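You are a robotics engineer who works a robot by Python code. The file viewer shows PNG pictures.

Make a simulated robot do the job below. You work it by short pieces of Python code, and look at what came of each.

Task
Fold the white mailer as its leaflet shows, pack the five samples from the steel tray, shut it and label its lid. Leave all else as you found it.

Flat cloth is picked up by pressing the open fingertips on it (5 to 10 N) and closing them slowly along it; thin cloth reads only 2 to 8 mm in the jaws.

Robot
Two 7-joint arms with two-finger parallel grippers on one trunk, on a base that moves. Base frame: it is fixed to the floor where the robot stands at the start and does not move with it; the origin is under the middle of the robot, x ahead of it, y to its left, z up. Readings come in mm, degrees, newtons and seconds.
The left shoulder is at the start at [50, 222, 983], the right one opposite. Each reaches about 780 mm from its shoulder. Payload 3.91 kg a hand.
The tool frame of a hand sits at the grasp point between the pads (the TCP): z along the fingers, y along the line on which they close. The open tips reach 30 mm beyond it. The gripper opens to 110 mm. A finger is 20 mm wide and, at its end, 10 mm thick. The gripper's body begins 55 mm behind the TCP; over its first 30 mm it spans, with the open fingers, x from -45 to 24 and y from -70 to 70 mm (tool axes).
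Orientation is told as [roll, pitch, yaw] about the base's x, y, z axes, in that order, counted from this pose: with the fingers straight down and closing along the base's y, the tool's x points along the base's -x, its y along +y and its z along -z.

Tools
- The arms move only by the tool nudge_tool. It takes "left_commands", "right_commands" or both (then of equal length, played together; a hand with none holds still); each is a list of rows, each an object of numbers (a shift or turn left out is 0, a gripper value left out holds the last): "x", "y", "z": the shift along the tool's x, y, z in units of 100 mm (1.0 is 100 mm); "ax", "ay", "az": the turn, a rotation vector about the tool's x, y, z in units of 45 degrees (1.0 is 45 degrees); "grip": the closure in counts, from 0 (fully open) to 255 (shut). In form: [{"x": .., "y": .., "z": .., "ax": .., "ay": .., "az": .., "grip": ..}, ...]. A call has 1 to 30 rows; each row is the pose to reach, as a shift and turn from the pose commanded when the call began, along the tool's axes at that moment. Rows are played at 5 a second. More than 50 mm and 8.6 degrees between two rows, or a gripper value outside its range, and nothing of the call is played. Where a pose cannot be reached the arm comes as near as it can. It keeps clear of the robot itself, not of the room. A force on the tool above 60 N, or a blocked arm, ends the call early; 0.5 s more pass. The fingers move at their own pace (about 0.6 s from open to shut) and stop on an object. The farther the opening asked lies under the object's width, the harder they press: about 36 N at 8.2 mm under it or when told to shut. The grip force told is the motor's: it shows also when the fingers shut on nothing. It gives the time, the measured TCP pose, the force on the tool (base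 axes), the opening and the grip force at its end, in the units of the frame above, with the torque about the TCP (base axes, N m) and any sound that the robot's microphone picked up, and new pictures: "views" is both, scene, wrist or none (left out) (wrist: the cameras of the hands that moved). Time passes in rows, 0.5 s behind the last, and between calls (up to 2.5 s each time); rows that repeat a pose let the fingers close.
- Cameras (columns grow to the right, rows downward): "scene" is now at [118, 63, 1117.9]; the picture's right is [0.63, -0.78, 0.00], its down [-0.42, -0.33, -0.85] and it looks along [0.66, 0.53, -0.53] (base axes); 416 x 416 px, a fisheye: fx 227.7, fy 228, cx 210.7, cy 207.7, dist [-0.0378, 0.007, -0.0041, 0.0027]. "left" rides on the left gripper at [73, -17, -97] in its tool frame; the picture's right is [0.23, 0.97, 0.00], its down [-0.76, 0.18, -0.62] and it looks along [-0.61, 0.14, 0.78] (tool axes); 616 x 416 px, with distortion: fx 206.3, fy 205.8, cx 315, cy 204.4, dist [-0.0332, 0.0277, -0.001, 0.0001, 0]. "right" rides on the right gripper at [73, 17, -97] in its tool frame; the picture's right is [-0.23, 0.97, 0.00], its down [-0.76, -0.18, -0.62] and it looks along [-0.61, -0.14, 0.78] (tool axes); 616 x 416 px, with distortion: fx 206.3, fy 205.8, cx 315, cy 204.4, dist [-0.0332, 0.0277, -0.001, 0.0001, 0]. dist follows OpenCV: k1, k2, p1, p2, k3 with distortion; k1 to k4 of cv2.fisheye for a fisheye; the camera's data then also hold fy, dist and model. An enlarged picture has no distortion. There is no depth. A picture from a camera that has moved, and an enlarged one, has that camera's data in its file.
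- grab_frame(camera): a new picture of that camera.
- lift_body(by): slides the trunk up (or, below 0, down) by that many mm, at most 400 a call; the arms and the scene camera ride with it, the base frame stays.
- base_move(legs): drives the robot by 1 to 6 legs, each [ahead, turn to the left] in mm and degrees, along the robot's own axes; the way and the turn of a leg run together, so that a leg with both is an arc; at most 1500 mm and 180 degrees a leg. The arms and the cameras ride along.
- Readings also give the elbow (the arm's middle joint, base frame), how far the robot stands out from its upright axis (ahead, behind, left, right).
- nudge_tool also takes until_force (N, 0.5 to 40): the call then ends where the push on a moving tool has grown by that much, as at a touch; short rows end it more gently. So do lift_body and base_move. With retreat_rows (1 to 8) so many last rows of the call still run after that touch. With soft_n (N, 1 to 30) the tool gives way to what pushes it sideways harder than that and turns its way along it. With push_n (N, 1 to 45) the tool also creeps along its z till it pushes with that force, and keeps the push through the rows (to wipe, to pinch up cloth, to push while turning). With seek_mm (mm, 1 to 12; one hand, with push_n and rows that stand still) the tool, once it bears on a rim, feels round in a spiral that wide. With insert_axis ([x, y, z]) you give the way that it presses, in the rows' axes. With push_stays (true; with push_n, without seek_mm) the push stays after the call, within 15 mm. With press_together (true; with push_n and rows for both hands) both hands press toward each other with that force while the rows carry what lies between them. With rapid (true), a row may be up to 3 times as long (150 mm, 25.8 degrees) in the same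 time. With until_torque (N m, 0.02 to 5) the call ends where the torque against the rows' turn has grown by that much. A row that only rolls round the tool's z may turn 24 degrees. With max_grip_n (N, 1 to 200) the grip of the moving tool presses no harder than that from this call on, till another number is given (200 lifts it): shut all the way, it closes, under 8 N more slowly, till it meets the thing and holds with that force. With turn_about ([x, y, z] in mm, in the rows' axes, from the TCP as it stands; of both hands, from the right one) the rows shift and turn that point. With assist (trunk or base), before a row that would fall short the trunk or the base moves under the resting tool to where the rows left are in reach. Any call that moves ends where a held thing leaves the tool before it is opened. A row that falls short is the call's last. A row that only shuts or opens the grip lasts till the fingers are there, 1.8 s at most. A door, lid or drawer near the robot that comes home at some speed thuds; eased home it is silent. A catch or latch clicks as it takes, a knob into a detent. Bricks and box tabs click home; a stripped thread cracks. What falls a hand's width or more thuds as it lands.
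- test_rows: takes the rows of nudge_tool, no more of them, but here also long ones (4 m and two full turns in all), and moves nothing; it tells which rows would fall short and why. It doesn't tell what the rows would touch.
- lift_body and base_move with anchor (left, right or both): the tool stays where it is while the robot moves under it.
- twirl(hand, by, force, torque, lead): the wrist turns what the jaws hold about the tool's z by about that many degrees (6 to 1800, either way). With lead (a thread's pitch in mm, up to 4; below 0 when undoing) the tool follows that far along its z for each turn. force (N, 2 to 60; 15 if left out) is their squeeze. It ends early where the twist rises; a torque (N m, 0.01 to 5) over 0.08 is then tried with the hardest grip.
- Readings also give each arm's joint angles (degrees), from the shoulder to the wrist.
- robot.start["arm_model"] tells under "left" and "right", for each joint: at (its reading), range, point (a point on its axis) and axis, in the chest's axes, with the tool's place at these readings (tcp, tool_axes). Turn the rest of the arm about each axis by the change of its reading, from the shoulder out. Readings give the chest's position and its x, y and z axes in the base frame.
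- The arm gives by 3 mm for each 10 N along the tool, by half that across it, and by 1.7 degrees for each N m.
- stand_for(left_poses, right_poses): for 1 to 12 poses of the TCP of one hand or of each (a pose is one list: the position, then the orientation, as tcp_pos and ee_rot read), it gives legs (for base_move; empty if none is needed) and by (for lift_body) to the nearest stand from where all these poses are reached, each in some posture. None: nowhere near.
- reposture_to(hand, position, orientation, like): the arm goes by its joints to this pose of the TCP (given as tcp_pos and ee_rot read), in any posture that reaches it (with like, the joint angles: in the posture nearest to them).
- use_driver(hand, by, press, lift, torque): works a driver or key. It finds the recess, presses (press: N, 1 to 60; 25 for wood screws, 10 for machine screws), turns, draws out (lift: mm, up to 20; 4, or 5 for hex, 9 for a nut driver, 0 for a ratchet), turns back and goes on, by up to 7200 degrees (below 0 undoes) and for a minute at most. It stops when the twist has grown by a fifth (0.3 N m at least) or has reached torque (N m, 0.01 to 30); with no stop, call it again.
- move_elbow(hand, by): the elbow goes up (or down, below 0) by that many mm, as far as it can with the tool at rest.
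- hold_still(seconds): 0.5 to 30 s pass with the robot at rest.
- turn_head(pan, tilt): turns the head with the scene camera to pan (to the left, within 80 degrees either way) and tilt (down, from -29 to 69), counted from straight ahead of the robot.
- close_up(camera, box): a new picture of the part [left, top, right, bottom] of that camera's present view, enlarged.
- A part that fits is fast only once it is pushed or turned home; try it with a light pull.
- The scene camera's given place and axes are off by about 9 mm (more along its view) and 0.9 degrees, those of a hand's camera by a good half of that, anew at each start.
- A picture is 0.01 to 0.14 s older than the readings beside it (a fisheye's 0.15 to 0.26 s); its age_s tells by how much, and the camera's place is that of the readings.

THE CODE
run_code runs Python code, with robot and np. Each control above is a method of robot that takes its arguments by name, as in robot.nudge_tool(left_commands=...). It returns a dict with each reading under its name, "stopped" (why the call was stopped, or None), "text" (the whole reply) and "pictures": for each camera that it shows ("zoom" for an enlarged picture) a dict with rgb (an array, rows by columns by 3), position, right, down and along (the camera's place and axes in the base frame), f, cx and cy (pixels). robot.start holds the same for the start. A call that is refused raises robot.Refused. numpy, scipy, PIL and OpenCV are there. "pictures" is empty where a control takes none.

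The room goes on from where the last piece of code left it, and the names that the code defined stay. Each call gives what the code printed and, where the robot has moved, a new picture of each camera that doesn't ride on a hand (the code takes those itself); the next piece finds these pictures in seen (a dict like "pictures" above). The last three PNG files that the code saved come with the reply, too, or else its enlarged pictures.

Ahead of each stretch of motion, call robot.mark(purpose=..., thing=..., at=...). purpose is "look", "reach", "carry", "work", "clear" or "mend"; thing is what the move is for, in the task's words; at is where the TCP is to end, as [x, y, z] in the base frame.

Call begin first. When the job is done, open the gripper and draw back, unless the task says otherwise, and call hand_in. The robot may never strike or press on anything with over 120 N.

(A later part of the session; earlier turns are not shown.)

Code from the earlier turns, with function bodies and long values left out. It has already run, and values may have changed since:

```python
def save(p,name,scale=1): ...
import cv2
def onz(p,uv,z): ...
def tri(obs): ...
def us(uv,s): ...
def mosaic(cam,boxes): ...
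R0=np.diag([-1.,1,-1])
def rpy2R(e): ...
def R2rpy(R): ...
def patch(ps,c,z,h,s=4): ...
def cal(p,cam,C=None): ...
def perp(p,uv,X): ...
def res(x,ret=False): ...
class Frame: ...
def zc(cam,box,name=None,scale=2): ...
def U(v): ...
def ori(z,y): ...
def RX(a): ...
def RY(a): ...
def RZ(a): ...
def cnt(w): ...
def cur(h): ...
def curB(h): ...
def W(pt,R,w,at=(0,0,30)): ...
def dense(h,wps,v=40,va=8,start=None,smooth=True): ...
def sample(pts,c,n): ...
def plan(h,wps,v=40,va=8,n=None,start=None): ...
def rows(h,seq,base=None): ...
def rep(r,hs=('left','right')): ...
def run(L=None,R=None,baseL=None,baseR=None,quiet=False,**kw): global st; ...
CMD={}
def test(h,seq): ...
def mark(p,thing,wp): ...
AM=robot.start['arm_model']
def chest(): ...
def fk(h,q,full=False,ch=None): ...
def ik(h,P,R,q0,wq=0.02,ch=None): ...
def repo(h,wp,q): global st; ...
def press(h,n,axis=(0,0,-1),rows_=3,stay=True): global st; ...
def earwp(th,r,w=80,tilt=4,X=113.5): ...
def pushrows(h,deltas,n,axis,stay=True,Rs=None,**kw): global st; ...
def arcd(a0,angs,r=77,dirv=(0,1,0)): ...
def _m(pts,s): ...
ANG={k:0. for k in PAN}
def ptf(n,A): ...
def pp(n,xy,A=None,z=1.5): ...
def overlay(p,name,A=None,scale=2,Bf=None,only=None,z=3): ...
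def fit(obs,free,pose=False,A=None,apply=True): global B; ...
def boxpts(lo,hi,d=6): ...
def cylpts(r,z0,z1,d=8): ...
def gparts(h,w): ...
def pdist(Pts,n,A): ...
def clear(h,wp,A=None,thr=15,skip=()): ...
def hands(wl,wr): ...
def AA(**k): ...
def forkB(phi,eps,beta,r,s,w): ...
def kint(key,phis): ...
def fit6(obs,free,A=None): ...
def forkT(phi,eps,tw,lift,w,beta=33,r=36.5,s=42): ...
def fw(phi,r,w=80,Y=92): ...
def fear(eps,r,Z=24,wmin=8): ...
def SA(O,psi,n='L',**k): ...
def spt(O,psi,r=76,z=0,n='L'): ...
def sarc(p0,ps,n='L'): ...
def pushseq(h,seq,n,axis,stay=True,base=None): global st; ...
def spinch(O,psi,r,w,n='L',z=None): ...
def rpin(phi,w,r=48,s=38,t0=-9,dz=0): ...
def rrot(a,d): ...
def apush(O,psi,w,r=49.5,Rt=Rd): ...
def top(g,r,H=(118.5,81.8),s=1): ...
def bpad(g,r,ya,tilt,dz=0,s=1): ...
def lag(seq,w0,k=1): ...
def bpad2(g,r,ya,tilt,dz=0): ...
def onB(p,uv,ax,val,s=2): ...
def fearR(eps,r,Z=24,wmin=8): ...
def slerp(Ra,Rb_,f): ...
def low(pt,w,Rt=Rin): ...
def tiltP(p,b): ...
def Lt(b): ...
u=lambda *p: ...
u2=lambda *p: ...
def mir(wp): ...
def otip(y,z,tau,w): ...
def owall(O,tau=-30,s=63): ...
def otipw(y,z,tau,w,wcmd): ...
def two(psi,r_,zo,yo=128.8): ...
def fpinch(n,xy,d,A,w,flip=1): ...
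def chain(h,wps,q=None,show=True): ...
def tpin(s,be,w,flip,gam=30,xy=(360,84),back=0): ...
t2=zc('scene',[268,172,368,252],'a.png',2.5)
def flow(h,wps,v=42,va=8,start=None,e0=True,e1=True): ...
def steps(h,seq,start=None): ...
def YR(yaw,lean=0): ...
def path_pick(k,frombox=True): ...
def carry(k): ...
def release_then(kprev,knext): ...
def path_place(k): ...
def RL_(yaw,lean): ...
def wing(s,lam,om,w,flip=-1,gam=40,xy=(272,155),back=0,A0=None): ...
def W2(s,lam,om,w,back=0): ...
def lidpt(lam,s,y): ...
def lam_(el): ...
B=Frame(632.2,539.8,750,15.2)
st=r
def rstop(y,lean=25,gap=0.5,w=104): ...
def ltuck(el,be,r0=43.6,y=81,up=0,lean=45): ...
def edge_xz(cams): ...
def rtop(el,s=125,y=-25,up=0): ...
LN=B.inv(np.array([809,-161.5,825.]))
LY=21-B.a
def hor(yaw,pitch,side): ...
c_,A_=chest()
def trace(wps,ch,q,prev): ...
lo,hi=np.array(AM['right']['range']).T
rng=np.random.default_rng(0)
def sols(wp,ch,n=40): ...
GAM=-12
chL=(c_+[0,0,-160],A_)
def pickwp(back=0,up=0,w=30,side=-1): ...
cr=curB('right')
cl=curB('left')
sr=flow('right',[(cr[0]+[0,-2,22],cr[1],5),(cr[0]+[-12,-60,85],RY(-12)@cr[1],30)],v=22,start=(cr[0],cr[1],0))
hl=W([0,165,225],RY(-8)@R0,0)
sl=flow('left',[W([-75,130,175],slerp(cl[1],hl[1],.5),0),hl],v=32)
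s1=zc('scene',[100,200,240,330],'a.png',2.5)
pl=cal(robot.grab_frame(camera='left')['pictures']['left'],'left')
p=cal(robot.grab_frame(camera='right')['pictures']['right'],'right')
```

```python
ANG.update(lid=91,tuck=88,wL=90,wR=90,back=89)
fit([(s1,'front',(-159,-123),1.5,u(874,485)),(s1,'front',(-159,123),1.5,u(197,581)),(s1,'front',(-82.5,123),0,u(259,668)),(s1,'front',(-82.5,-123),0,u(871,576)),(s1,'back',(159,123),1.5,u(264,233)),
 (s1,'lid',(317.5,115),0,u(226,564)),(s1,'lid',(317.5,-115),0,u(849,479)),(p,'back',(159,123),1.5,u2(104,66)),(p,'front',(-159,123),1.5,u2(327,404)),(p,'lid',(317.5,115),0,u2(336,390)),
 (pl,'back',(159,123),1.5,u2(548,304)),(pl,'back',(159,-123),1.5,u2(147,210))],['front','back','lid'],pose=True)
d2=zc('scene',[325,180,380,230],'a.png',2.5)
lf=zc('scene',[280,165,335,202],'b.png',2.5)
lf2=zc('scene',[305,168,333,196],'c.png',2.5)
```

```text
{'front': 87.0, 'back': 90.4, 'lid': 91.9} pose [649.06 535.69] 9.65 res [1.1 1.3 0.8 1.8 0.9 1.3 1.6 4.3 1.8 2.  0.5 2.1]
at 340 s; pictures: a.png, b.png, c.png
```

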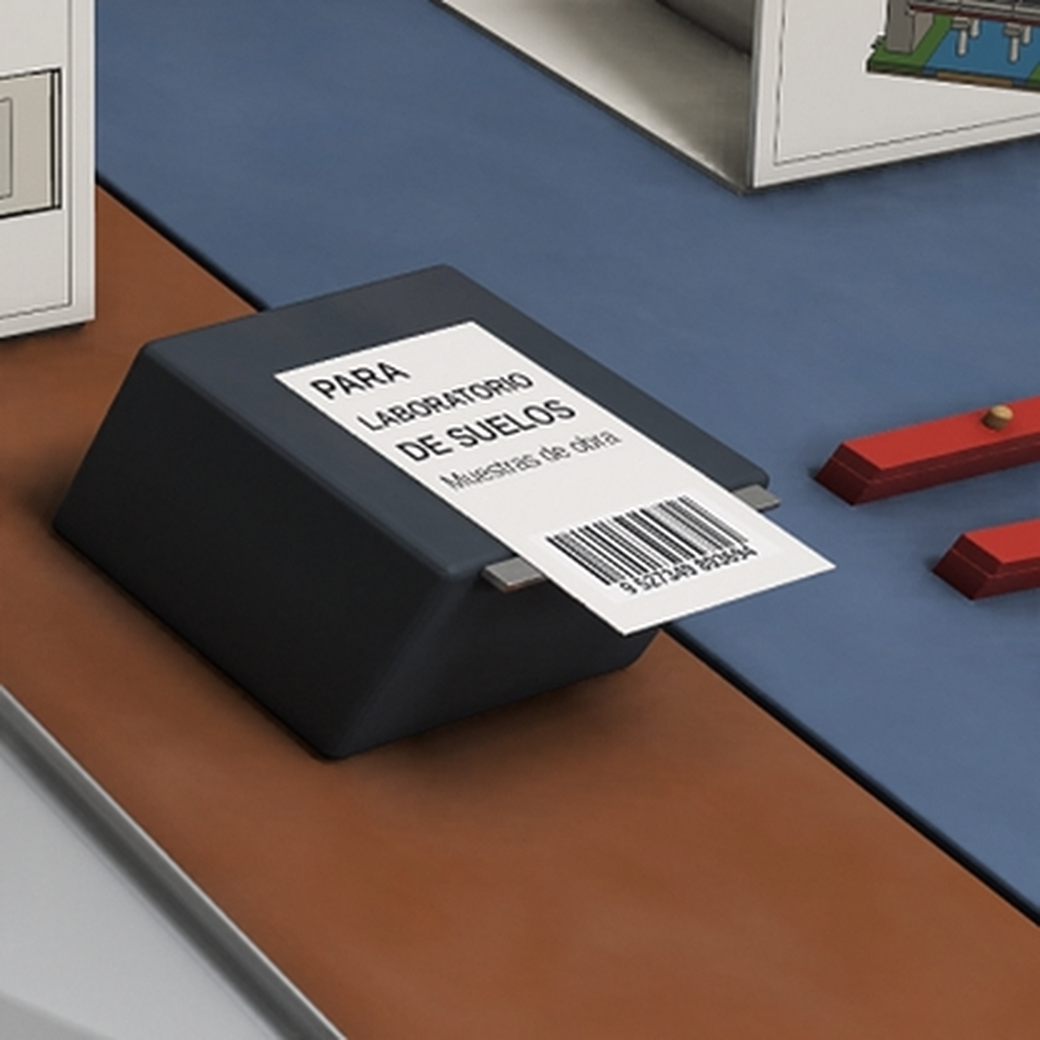

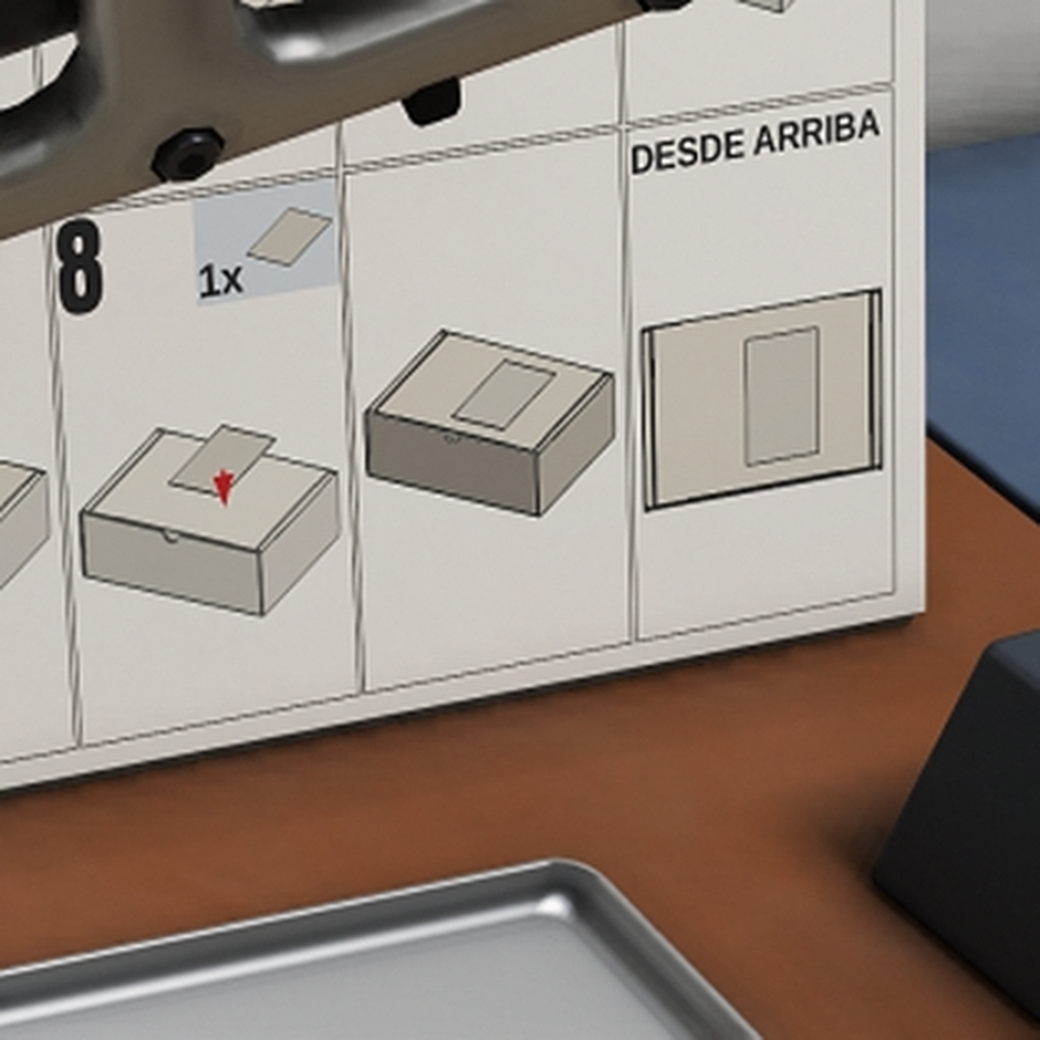

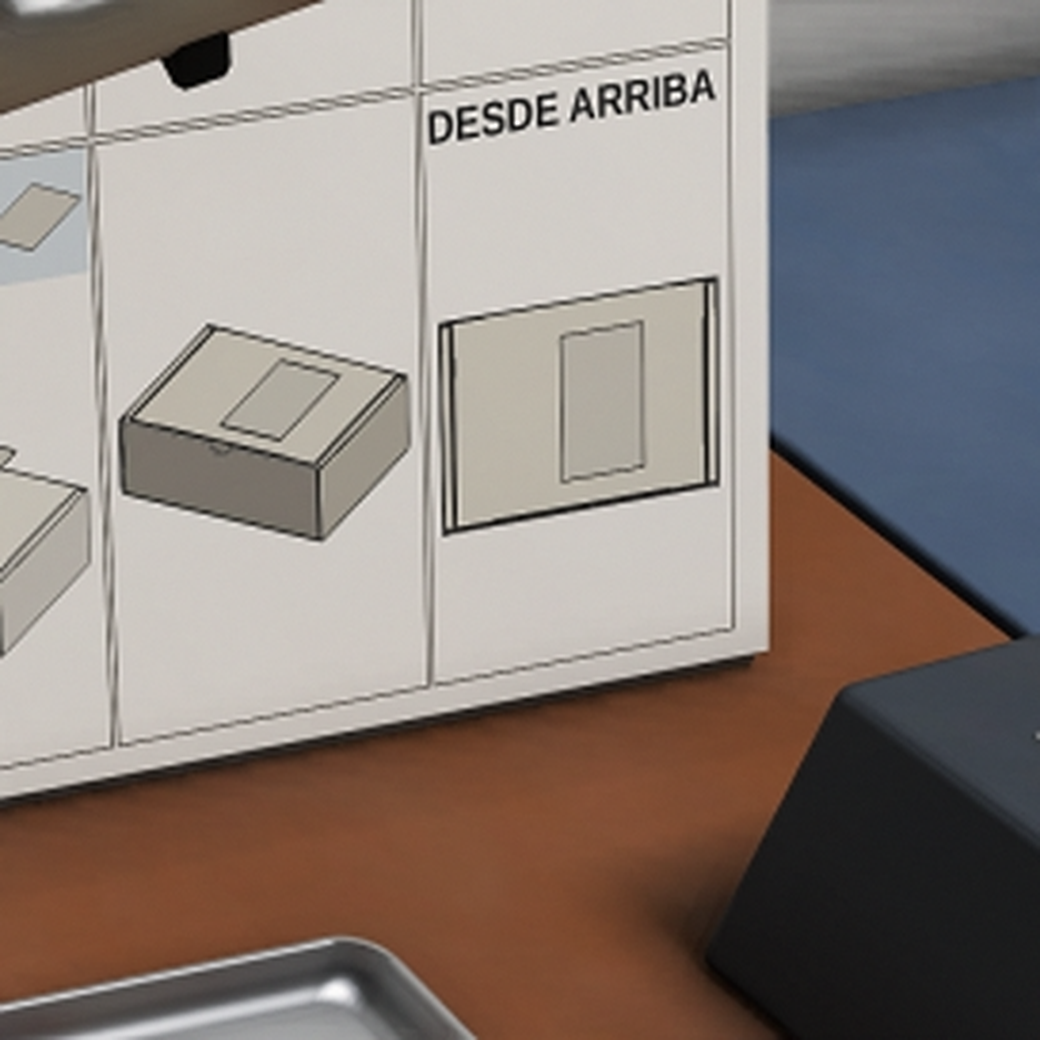

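```python
H=cv2.getPerspectiveTransform(np.float32([(441,323),(718,277),(719,486),(444,535)]),np.float32([(83,128),(83,-128),(-83,-128),(-83,128)]))
lc=cv2.perspectiveTransform(np.float32([[(560,335),(642,321),(644,465),(563,483)]]),H)[0]; print(lc.round(1),lc.mean(0).round(1))
for a_,b_ in [((821,127),(274,376)),((962,93),(473,321)),((990,247),(484,567))]:
    X,e=tri([(t2,us(a_,2.5)),(d2,us(b_,2.5))]); print(X.round(1),e)
zl_=826.; LC=onz(d2,us([(274,376),(473,321),(837,566),(626,634)],2.5),zl_); print(LC.round(1),np.linalg.norm(LC-np.roll(LC,1,0),axis=1).round(1))
print('bar',onz(d2,us([(502,584),(779,500)],2.5),zl_).round(1))
LNw=LC[2:].mean(0); ax=LC[:2].mean(0)-LNw; LYw=np.degrees(np.arctan2(ax[1],ax[0])); print(LNw.round(1),LYw,np.linalg.norm(ax))
LN=B.inv(LNw); LY=LYw-B.a; print(LN.round(1),LY)
c_,A_=chest(); chL=(c_+[0,0,-160],A_)
pre=pickwp(52,6); q1,e=ik('right',pre[0],pre[1],np.array([55,88,-95,65,-118,-42,128.]),ch=chL); print(q1.round(0),e)
q0=np.array(st['right_joint angles'])
for f in np.linspace(0,1,9):
    P_,R__,pts=fk('right',q0+(q1-q0)*f,True); G=np.concatenate([g@R__.T+P_ for g in gparts('right',30).values()])
    print(round(f,2),P_.round(0),R__[:,2].round(2),'low',G[:,2].min().round(0),'far',G[:,0].max().round(0),'elbow',pts[3].round(0))
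```

```text
[[ 58.2  19.3]
 [ 58.4 -56.7]
 [-55.7 -57.6]
 [-58.6  17.9]] [  0.6 -19.3]
[899.8 -80.1 827.5] [0.2, 0.2]
[ 927.8 -152.   827.3] [0.4, 0.4]
[819.4 -98.4 826.5] [0.1, 0.1]
[[ 901.6  -81.9  826. ]
 [ 929.2 -153.8  826. ]
 [ 821.8 -193.8  826. ]
 [ 794.6 -122.2  826. ]] [114.4  77.  114.5  76.6]
bar [[ 813.3 -100.2  826. ]
 [ 848.7 -194.9  826. ]]
[ 808.2 -158.   826. ] 20.521100718986933 114.46893551014603
[  40.6 -710.5   76. ] 10.866536210435227
[  55.   92.  -95.   67. -115.  -41.  125.] 0.0023519850843995308
0.0 [-53. -88. 190.] [ 0.2   0.   -0.98] low 158.0 far 32.0 elbow [-150. -348.  488.]
0.12 [ -7. -98. 177.] [ 0.24  0.24 -0.94] low 140.0 far 70.0 elbow [-161. -391.  457.]
0.25 [  43. -137.  168.] [ 0.36  0.39 -0.85] low 128.0 far 93.0 elbow [-181. -431.  429.]
0.38 [  86. -204.  159.] [ 0.52  0.45 -0.73] low 120.0 far 121.0 elbow [-210. -468.  407.]
0.5 [ 112. -296.  153.] [ 0.68  0.41 -0.6 ] low 115.0 far 151.0 elbow [-246. -501.  392.]
0.62 [ 113. -404.  154.] [ 0.83  0.3  -0.47] low 117.0 far 153.0 elbow [-286. -528.  386.]
0.75 [  88. -517.  167.] [ 0.93  0.17 -0.34] low 118.0 far 126.0 elbow [-329. -549.  389.]
0.88 [  40. -621.  198.] [ 0.98  0.05 -0.2 ] low 139.0 far 75.0 elbow [-372. -563.  403.]
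1.0 [ -25. -706.  248.] [ 1.   -0.02 -0.07] low 182.0 far 7.0 elbow [-412. -571.  425.]
at 340 s; pictures: none, as the robot has not moved
```

```python
lb=B.inv(onz(lf,us([(0,790),(920,614)],2.5),750)); print('leaflet base',lb.round(0))
LNw[2]=827; LN=B.inv(LNw)
def pickwp(back=0,up=0,w=30,side=-1,depth=16):
    Rg=hor(LY+GAM,4,side); return W(LN+RZ(LY)@[depth,0,0]-Rg[:,2]*back+[0,0,up],Rg,w)
pre=pickwp(52,6); hi_=(pre[0]+[0,0,160],pre[1],30)
if lb[:,0].min()>175:
    mark('reach','label',pickwp()); r=repo('right',hi_,q1)
    if not r['stopped']:
        P,R_=curB('right'); r=robot.lift_body(by=-160); st=r; rep(r)
    p=cal(robot.grab_frame(camera='right')['pictures']['right'],'right'); save(p,'b.png',2)
```

```text
leaflet base [[ 234. -431.    0.]
 [ 266. -703.    0.]]
right tip [   5.3 -705.3  247.3] z [ 1.   -0.02 -0.07] y [-0.07  0.   -1.  ] F [-0.2  0.1 -0.3] M [-0.03 -0.05  0.03] w 30.0 gf 0.0 q [57, 92, -98, 67, -116, -41, 125]
stopped: None ['clock: 343.4', 'stops so far: 1, the hardest at 63 N']
left tip [ -3.6 165.8  64.9] z [ 0.14  0.01 -0.99] y [-0.03  1.    0.  ] F [ 0.8 -0.2  0.1] M [-0.   -0.02 -0.02] w 0.0 gf 27.7 q [102, 42, -105, 96, 92, -78, 52]
right tip [   4.9 -707.4   87.4] z [ 1.   -0.02 -0.07] y [-0.07  0.01 -1.  ] F [ 0.3  0.  -0.1] M [ 0.01 -0.    0.  ] w 30.0 gf 0.0 q [48, 92, -89, 67, -115, -41, 125]
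stopped: None ['clock: 346.0', 'stops so far: 1, the hardest at 63 N']
at 346 s; pictures: scene, b.png
```

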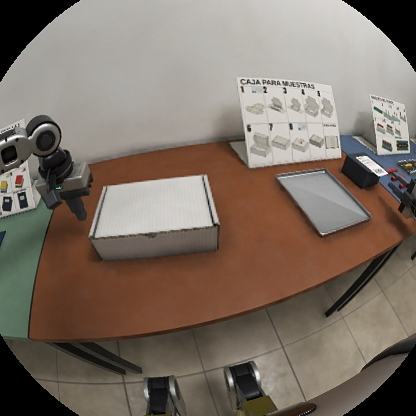

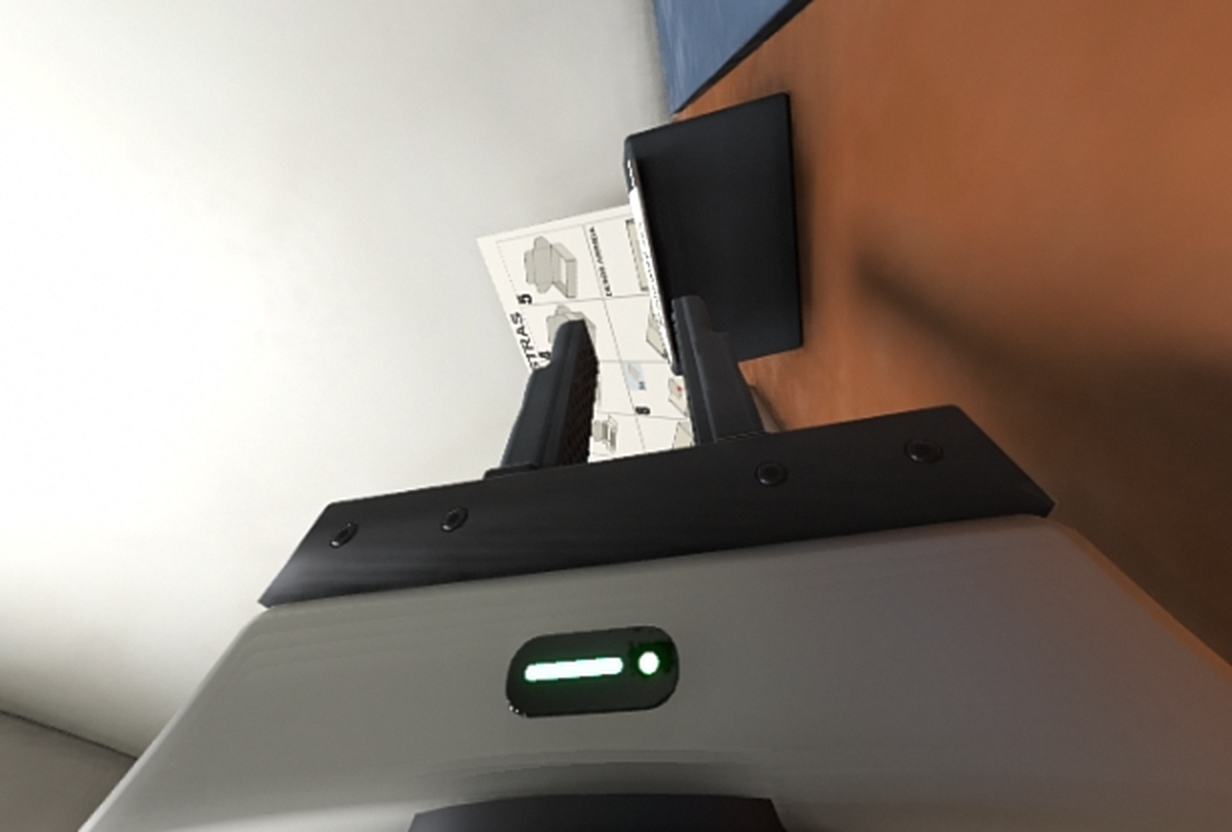

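```python
wz=zc('right',[270,60,400,200],'a.png',2)
d3=zc('scene',[345,140,416,215],'b.png',2.5)
print(B.inv(wz['position']).round(1))
```

```text
[-133.3 -773.3   82.9]
at 346 s; pictures: a.png, b.png
```

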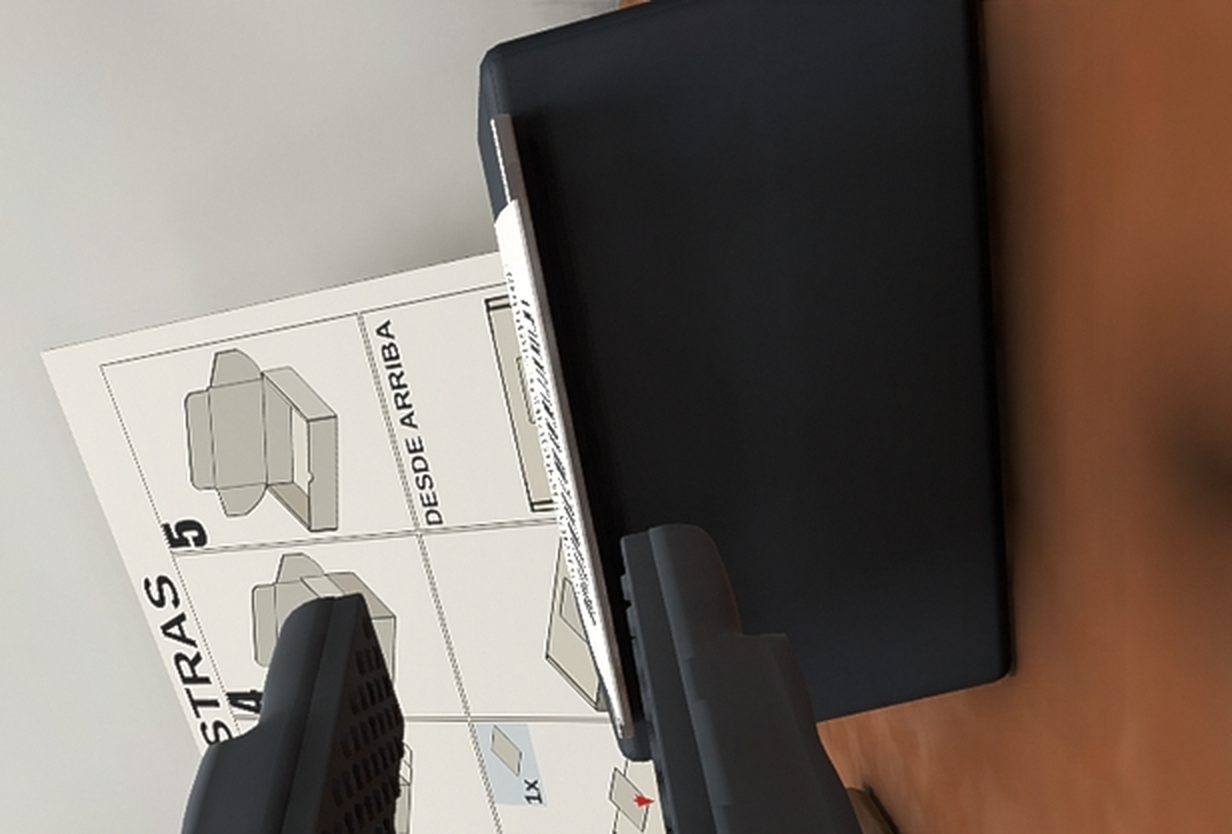

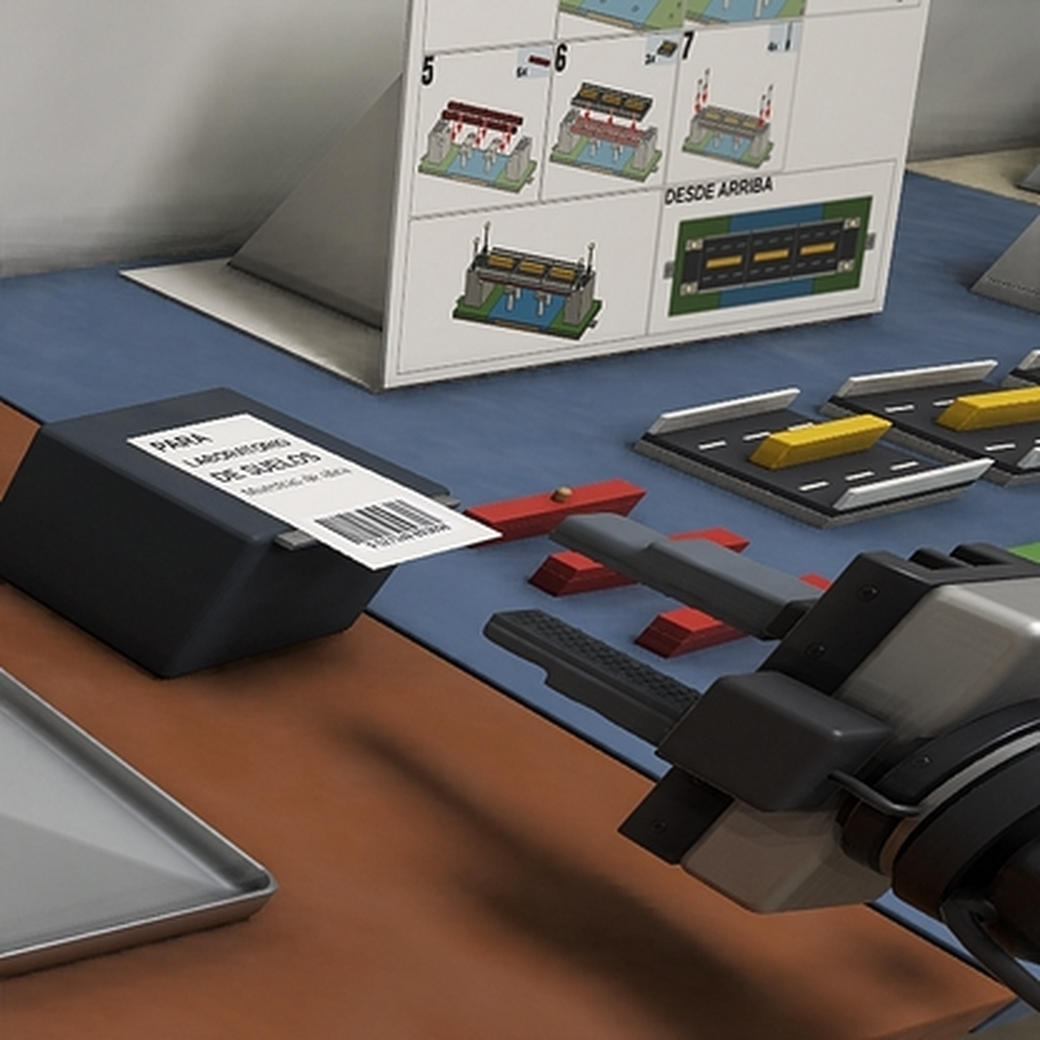

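```python
cs=[]
for w_,a_,b_ in [((516,200),(501,536),(837,566)),((622,730),(374,570),(626,634))]:
    X,e=tri([(wz,us(w_,2)),(d3,us(a_,2.5)),(d2,us(b_,2.5))]); cs.append(B.inv(X)); print(B.inv(X).round(1),e,'wrist only',onB(wz,w_,0,B.inv(X)[0]).round(1))
print(np.mean(cs,0).round(1),LN.round(1))
X,e=tri([(wz,us((503,116),2)),(d3,us((459,501),2.5)),(d2,us((779,500),2.5))]); print('bar',B.inv(X).round(1),e)
```

```text
[  47.6 -745.9   76.9] [1.1, 1.1, 0.9] wrist only [  47.6 -745.4   75.9]
[  32.7 -671.3   77.1] [0.8, 1.0, 0.6] wrist only [  32.7 -670.9   76.3]
[  40.2 -708.6   77. ] [  40.6 -710.5   77. ]
bar [  74.8 -753.1   76.1] [1.9, 2.0, 0.8]
at 346 s; pictures: none, as the robot has not moved
```

```python
LN=np.array([40.2,-708.8,76.5])
def pickwp(back=0,up=0,w=30,depth=16,pitch=2):
    Rg=hor(LY+GAM,pitch,-1); return W(LN+RZ(LY)@[depth,0,0]-Rg[:,2]*back+[0,0,up],Rg,w)
seq=flow('right',[pickwp(24,1.5,22),pickwp(0,0,18)],v=16); test('right',seq)
mark('reach','label',seq[-1]); r=run(R=seq)
g=CMD['right']; r=run(R=[(g[0],g[1],0)],baseR=g)
p=cal(robot.grab_frame(camera='right')['pictures']['right'],'right'); save(p,'c.png',1.5)
ax=RZ(LY)@np.array([1.,0,0])
seq=[(g[0]-ax*b_+[0,0,u_],g[1],0) for b_,u_ in [(0.5,2),(2,5),(5,10),(9,16),(14,22),(18,27)]]
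mark('carry','label',W([-41,-19,92],hor(GAM,7,-1),0)); r=run(R=seq,baseR=g)
wz=zc('right',[250,60,400,220],'a.png',2)
d3=zc('scene',[345,140,416,215],'b.png',2.5)
```

```text
right every row is in reach
right tip [  55.7 -704.9   75.9] z [ 1.   -0.02 -0.03] y [-0.03 -0.   -1.  ] F [-0.4  0.8 -0.9] M [-0.02 -0.01  0.02] w 18.1 gf 0.1 q [50, 81, -87, 54, -119, -41, 128]
stopped: None ['clock: 347.5', "right joints allow a turn about the tool's z of: [40.0, -300.0]", 'stops so far: 1, the hardest at 63 N']
right tip [  55.6 -704.5   76. ] z [ 1.   -0.02 -0.03] y [-0.03 -0.   -1.  ] F [-0.6 -0.4 -0.7] M [-0.07 -0.03 -0.06] w 0.0 gf 36.3 q [50, 81, -87, 54, -119, -41, 128]
stopped: None ['clock: 348.1', "right joints allow a turn about the tool's z of: [40.0, -300.0]", 'stops so far: 1, the hardest at 63 N']
right tip [  37.8 -706.9  101.5] z [ 1.   -0.02 -0.03] y [-0.03 -0.   -1.  ] F [ 0.2  0.4 -0.1] M [-0.01  0.    0.01] w 0.0 gf 35.9 q [51, 87, -86, 61, -120, -39, 129]
stopped: None ['clock: 349.7', "right joints allow a turn about the tool's z of: [40.0, -300.0]", 'stops so far: 1, the hardest at 63 N']
at 350 s; pictures: scene, c.png, a.png, b.png
```

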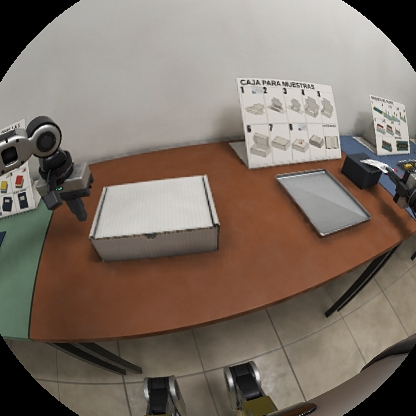

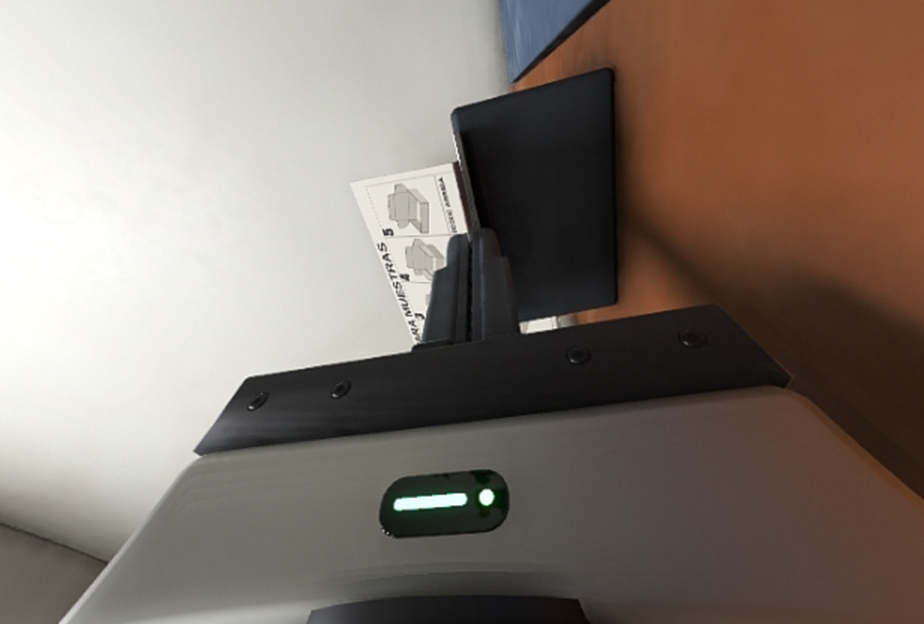

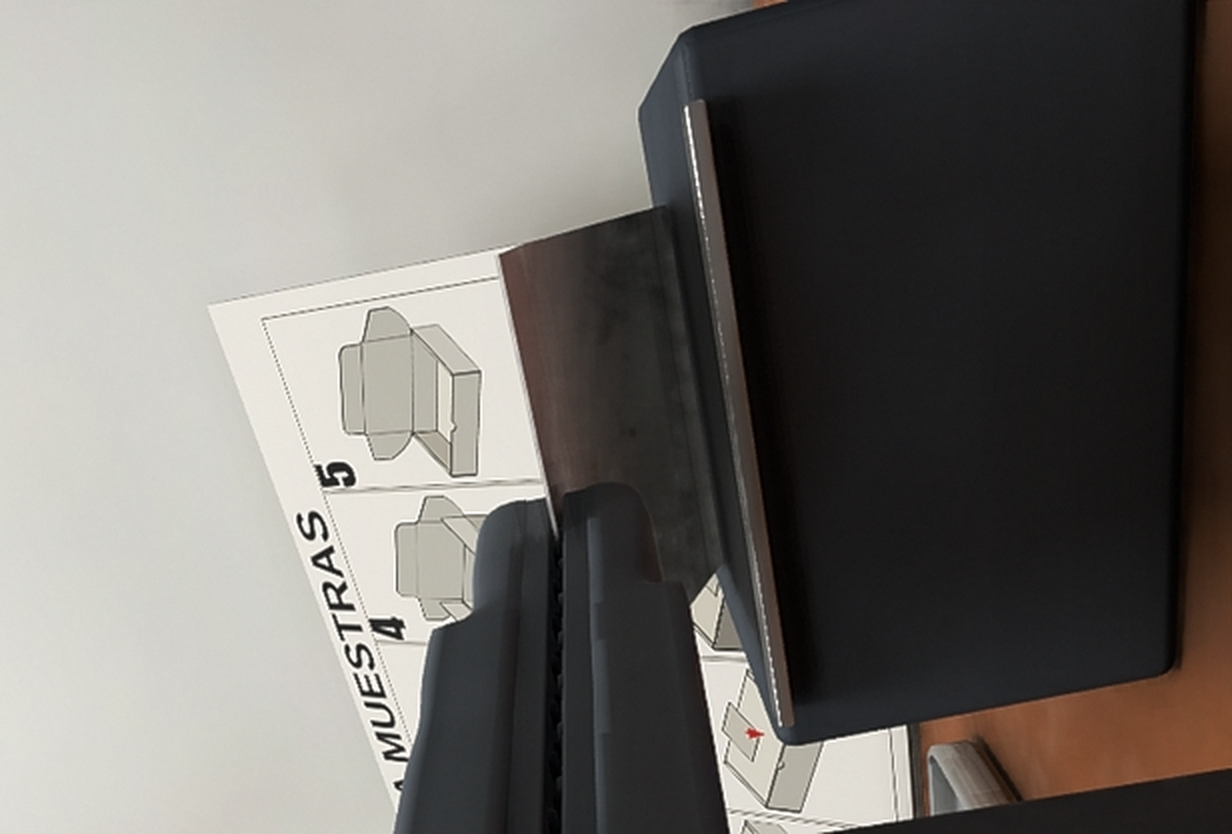

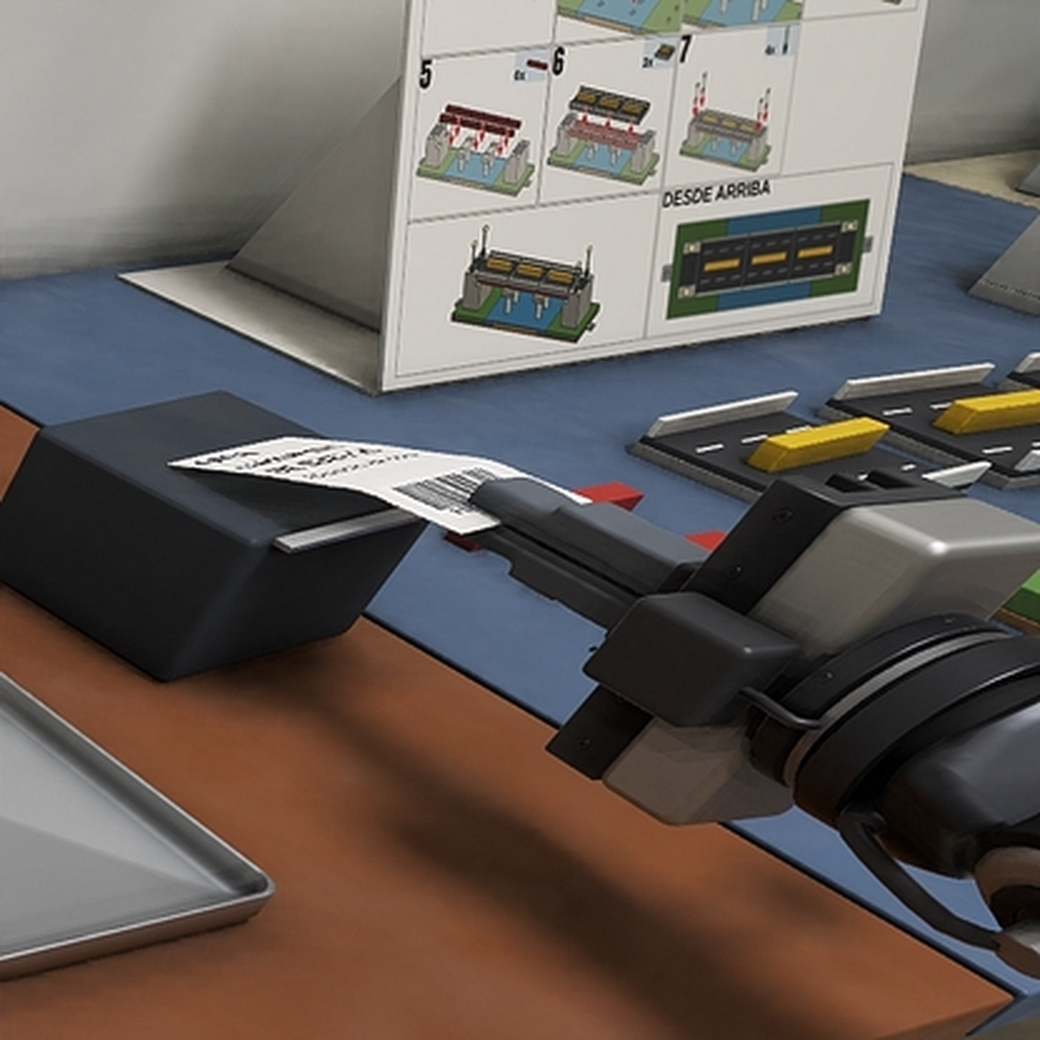

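```python
import inspect
print(st.keys() if isinstance(st,dict) else type(st))
print(curB('right'),curB('left'))
```

```text
dict_keys(['stopped', 'text', 'clock', 'left_tcp_pos', 'left_ee_rot', 'left_contact_force', 'left_moment', 'left_gripper_width', 'left_grip_force', 'left_joint angles', 'left_elbow', 'right_tcp_pos', 'right_ee_rot', 'right_contact_force', 'right_moment', 'right_gripper_width', 'right_grip_force', 'right_joint angles', 'right_elbow', "right joints allow a turn about the tool's z of", 'trunk travel left (down, up)', 'robot x, y, heading', 'stands out', 'chest position', 'chest axes', 'head pan, tilt', 'stops so far', 'pictures'])
(array([   7.8, -706.3,  102.5]), array([[-0.02, -0.03,  1.  ],
       [-1.  , -0.  , -0.02],
       [ 0.  , -1.  , -0.03]])) (array([ -7.92, 165.48,  93.1 ]), array([[-0.99, -0.03,  0.14],
       [-0.02,  1.  ,  0.01],
       [-0.14,  0.  , -0.99]]))
at 350 s; pictures: none, as the robot has not moved
```

```python
ps=cal(robot.grab_frame(camera='scene')['pictures']['scene'],'scene')
pr=cal(robot.grab_frame(camera='right')['pictures']['right'],'right')
pl=cal(robot.grab_frame(camera='left')['pictures']['left'],'left')
save(ps,'s.png',2); save(pr,'r.png',2); save(pl,'l.png',2)
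print(st['text'])
print(AM['right']['range'])
```

```text
clock: 349.7
left_tcp_pos: [613.5, 697.5, 843.1]
left_ee_rot: [0.1, -7.8, 11.1]
left_contact_force: [-0.1, 0.0, 0.2]
left_moment: [-0.01, -0.01, -0.01]
left_gripper_width: 0.0
left_grip_force: 27.6
left_joint angles: [102.2, 42.1, -105.2, 95.8, 92.1, -77.5, 51.5]
left_elbow: [356.0, 857.4, 1067.2]
right_tcp_pos: [775.2, -159.3, 852.5]
right_ee_rot: [-88.1, 0.1, 98.6]
right_contact_force: [0.1, 0.4, -0.1]
right_moment: [-0.01, 0.0, 0.01]
right_gripper_width: 0.0
right_grip_force: 35.9
right_joint angles: [51.0, 87.4, -86.3, 61.0, -119.5, -39.1, 128.6]
right_elbow: [357.6, -92.2, 1005.6]
right joints allow a turn about the tool's z of: [40.0, -300.0]
trunk travel left (down, up): [-266.0, 216.0]
robot x, y, heading: [172.3, 398.2, 12.3]
stands out: [534.0, 293.0, 476.0, 770.0]
chest position: [169.8, 401.0, 1024.4]
chest axes: [[0.9762, 0.2169, 0.0], [-0.2169, 0.9762, 0.0], [0.0, 0.0, 1.0]]
head pan, tilt: [-12.0, 41.9]
stops so far: 1, the hardest at 63 N
[[-66.0, 170.0], [-23.0, 147.0], [-147.0, 147.0], [2.0, 144.0], [-164.0, 164.0], [-115.0, 115.0], [-172.0, 172.0]]
at 350 s; pictures: s.png, r.png, l.png
```

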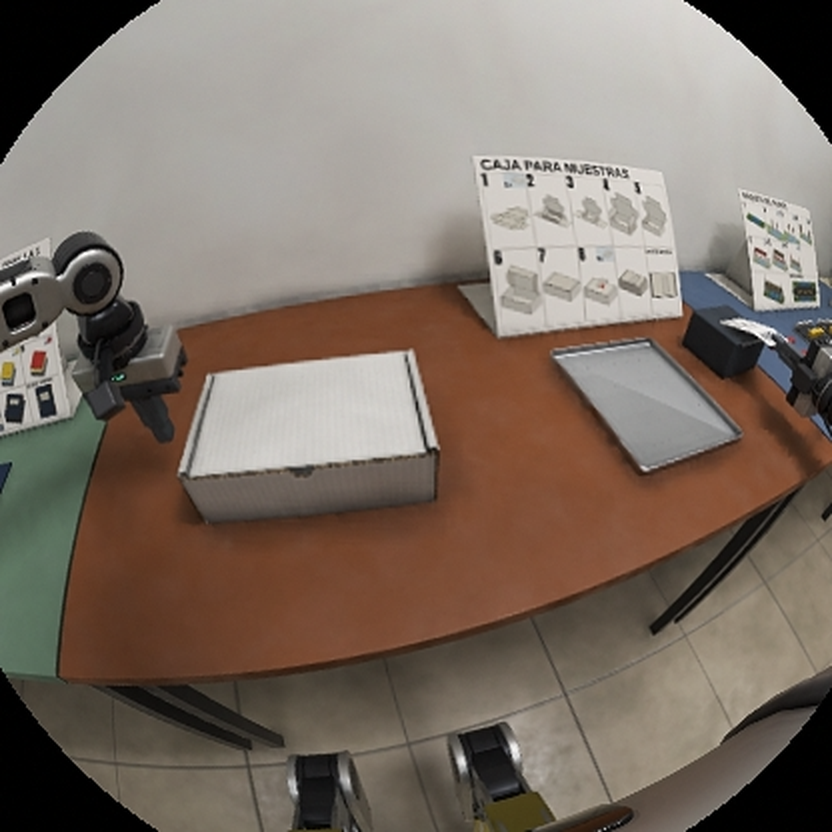

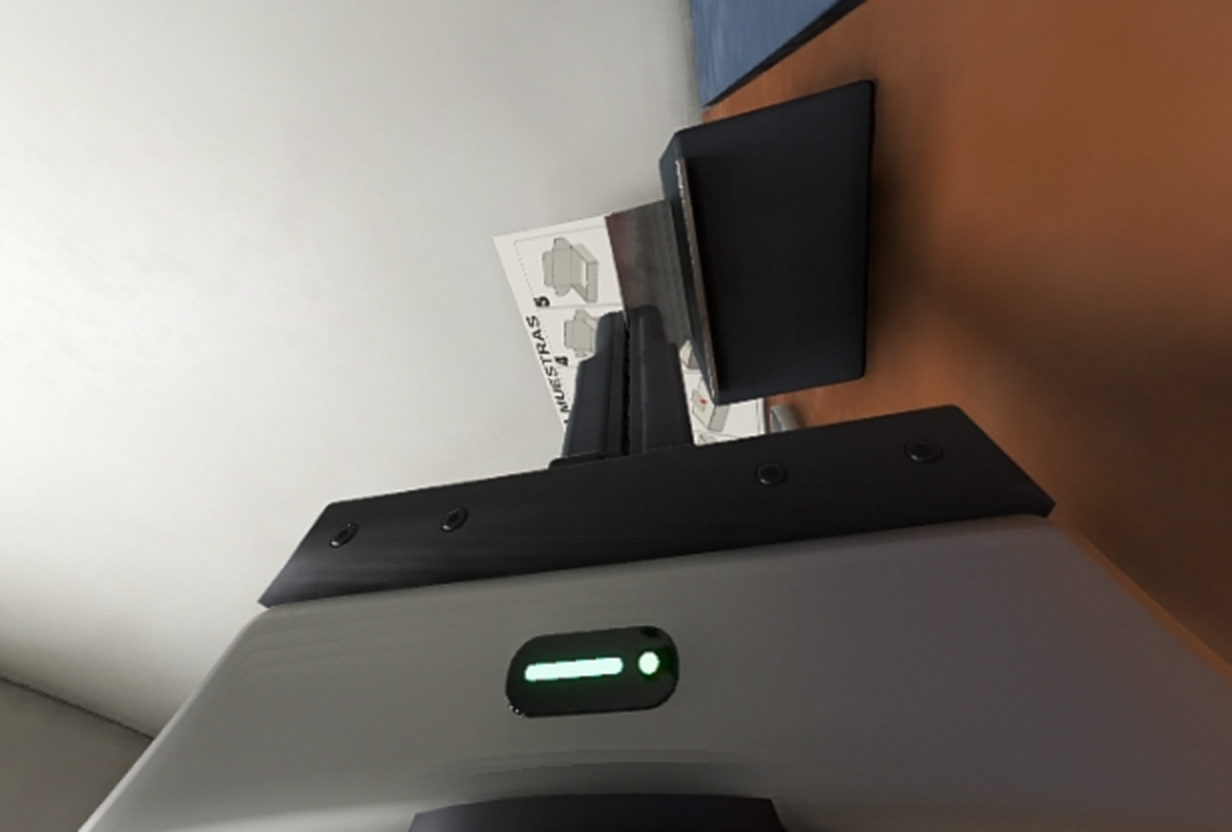

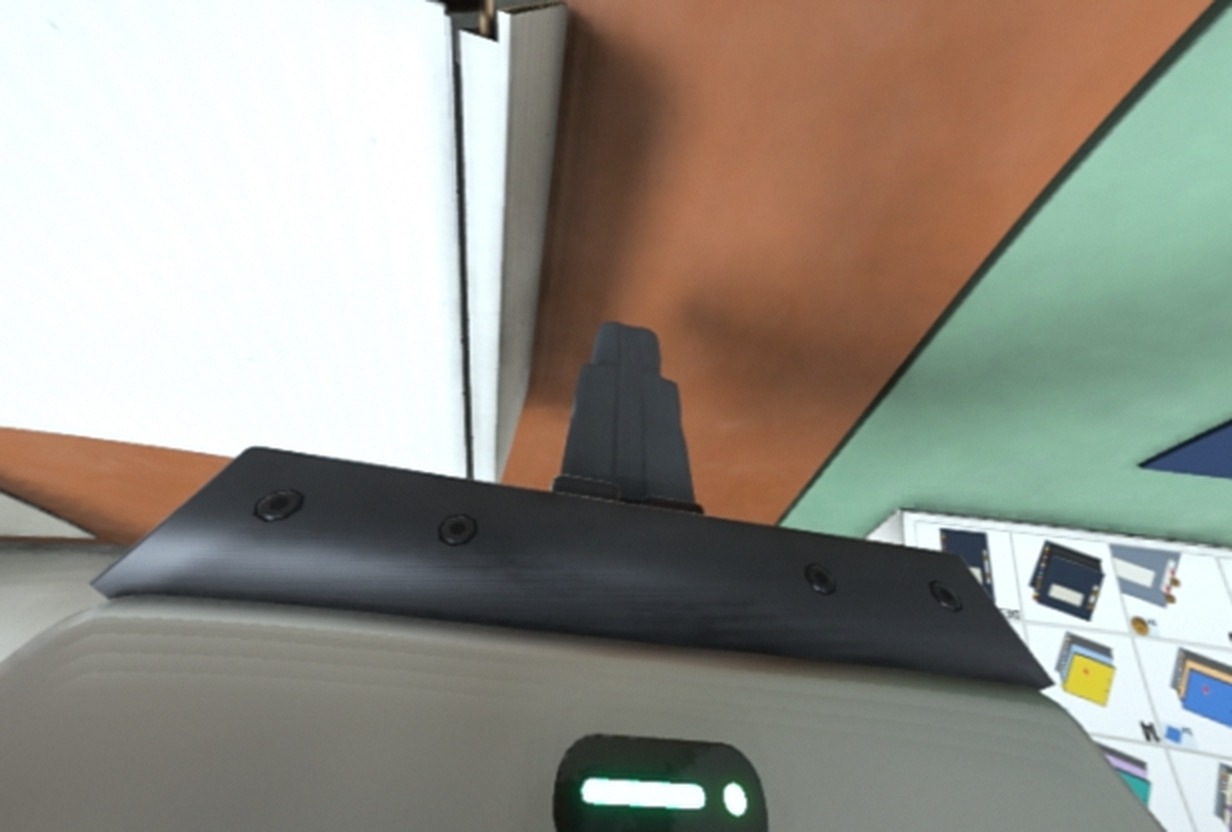

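```python
a=zc('scene',[232,70,350,175],'z1.png',2)
b=zc('scene',[335,140,416,215],'z2.png',2)
c=zc('scene',[283,118,345,165],'z3.png',2)
```

```text
at 350 s; pictures: z1.png, z2.png, z3.png
```

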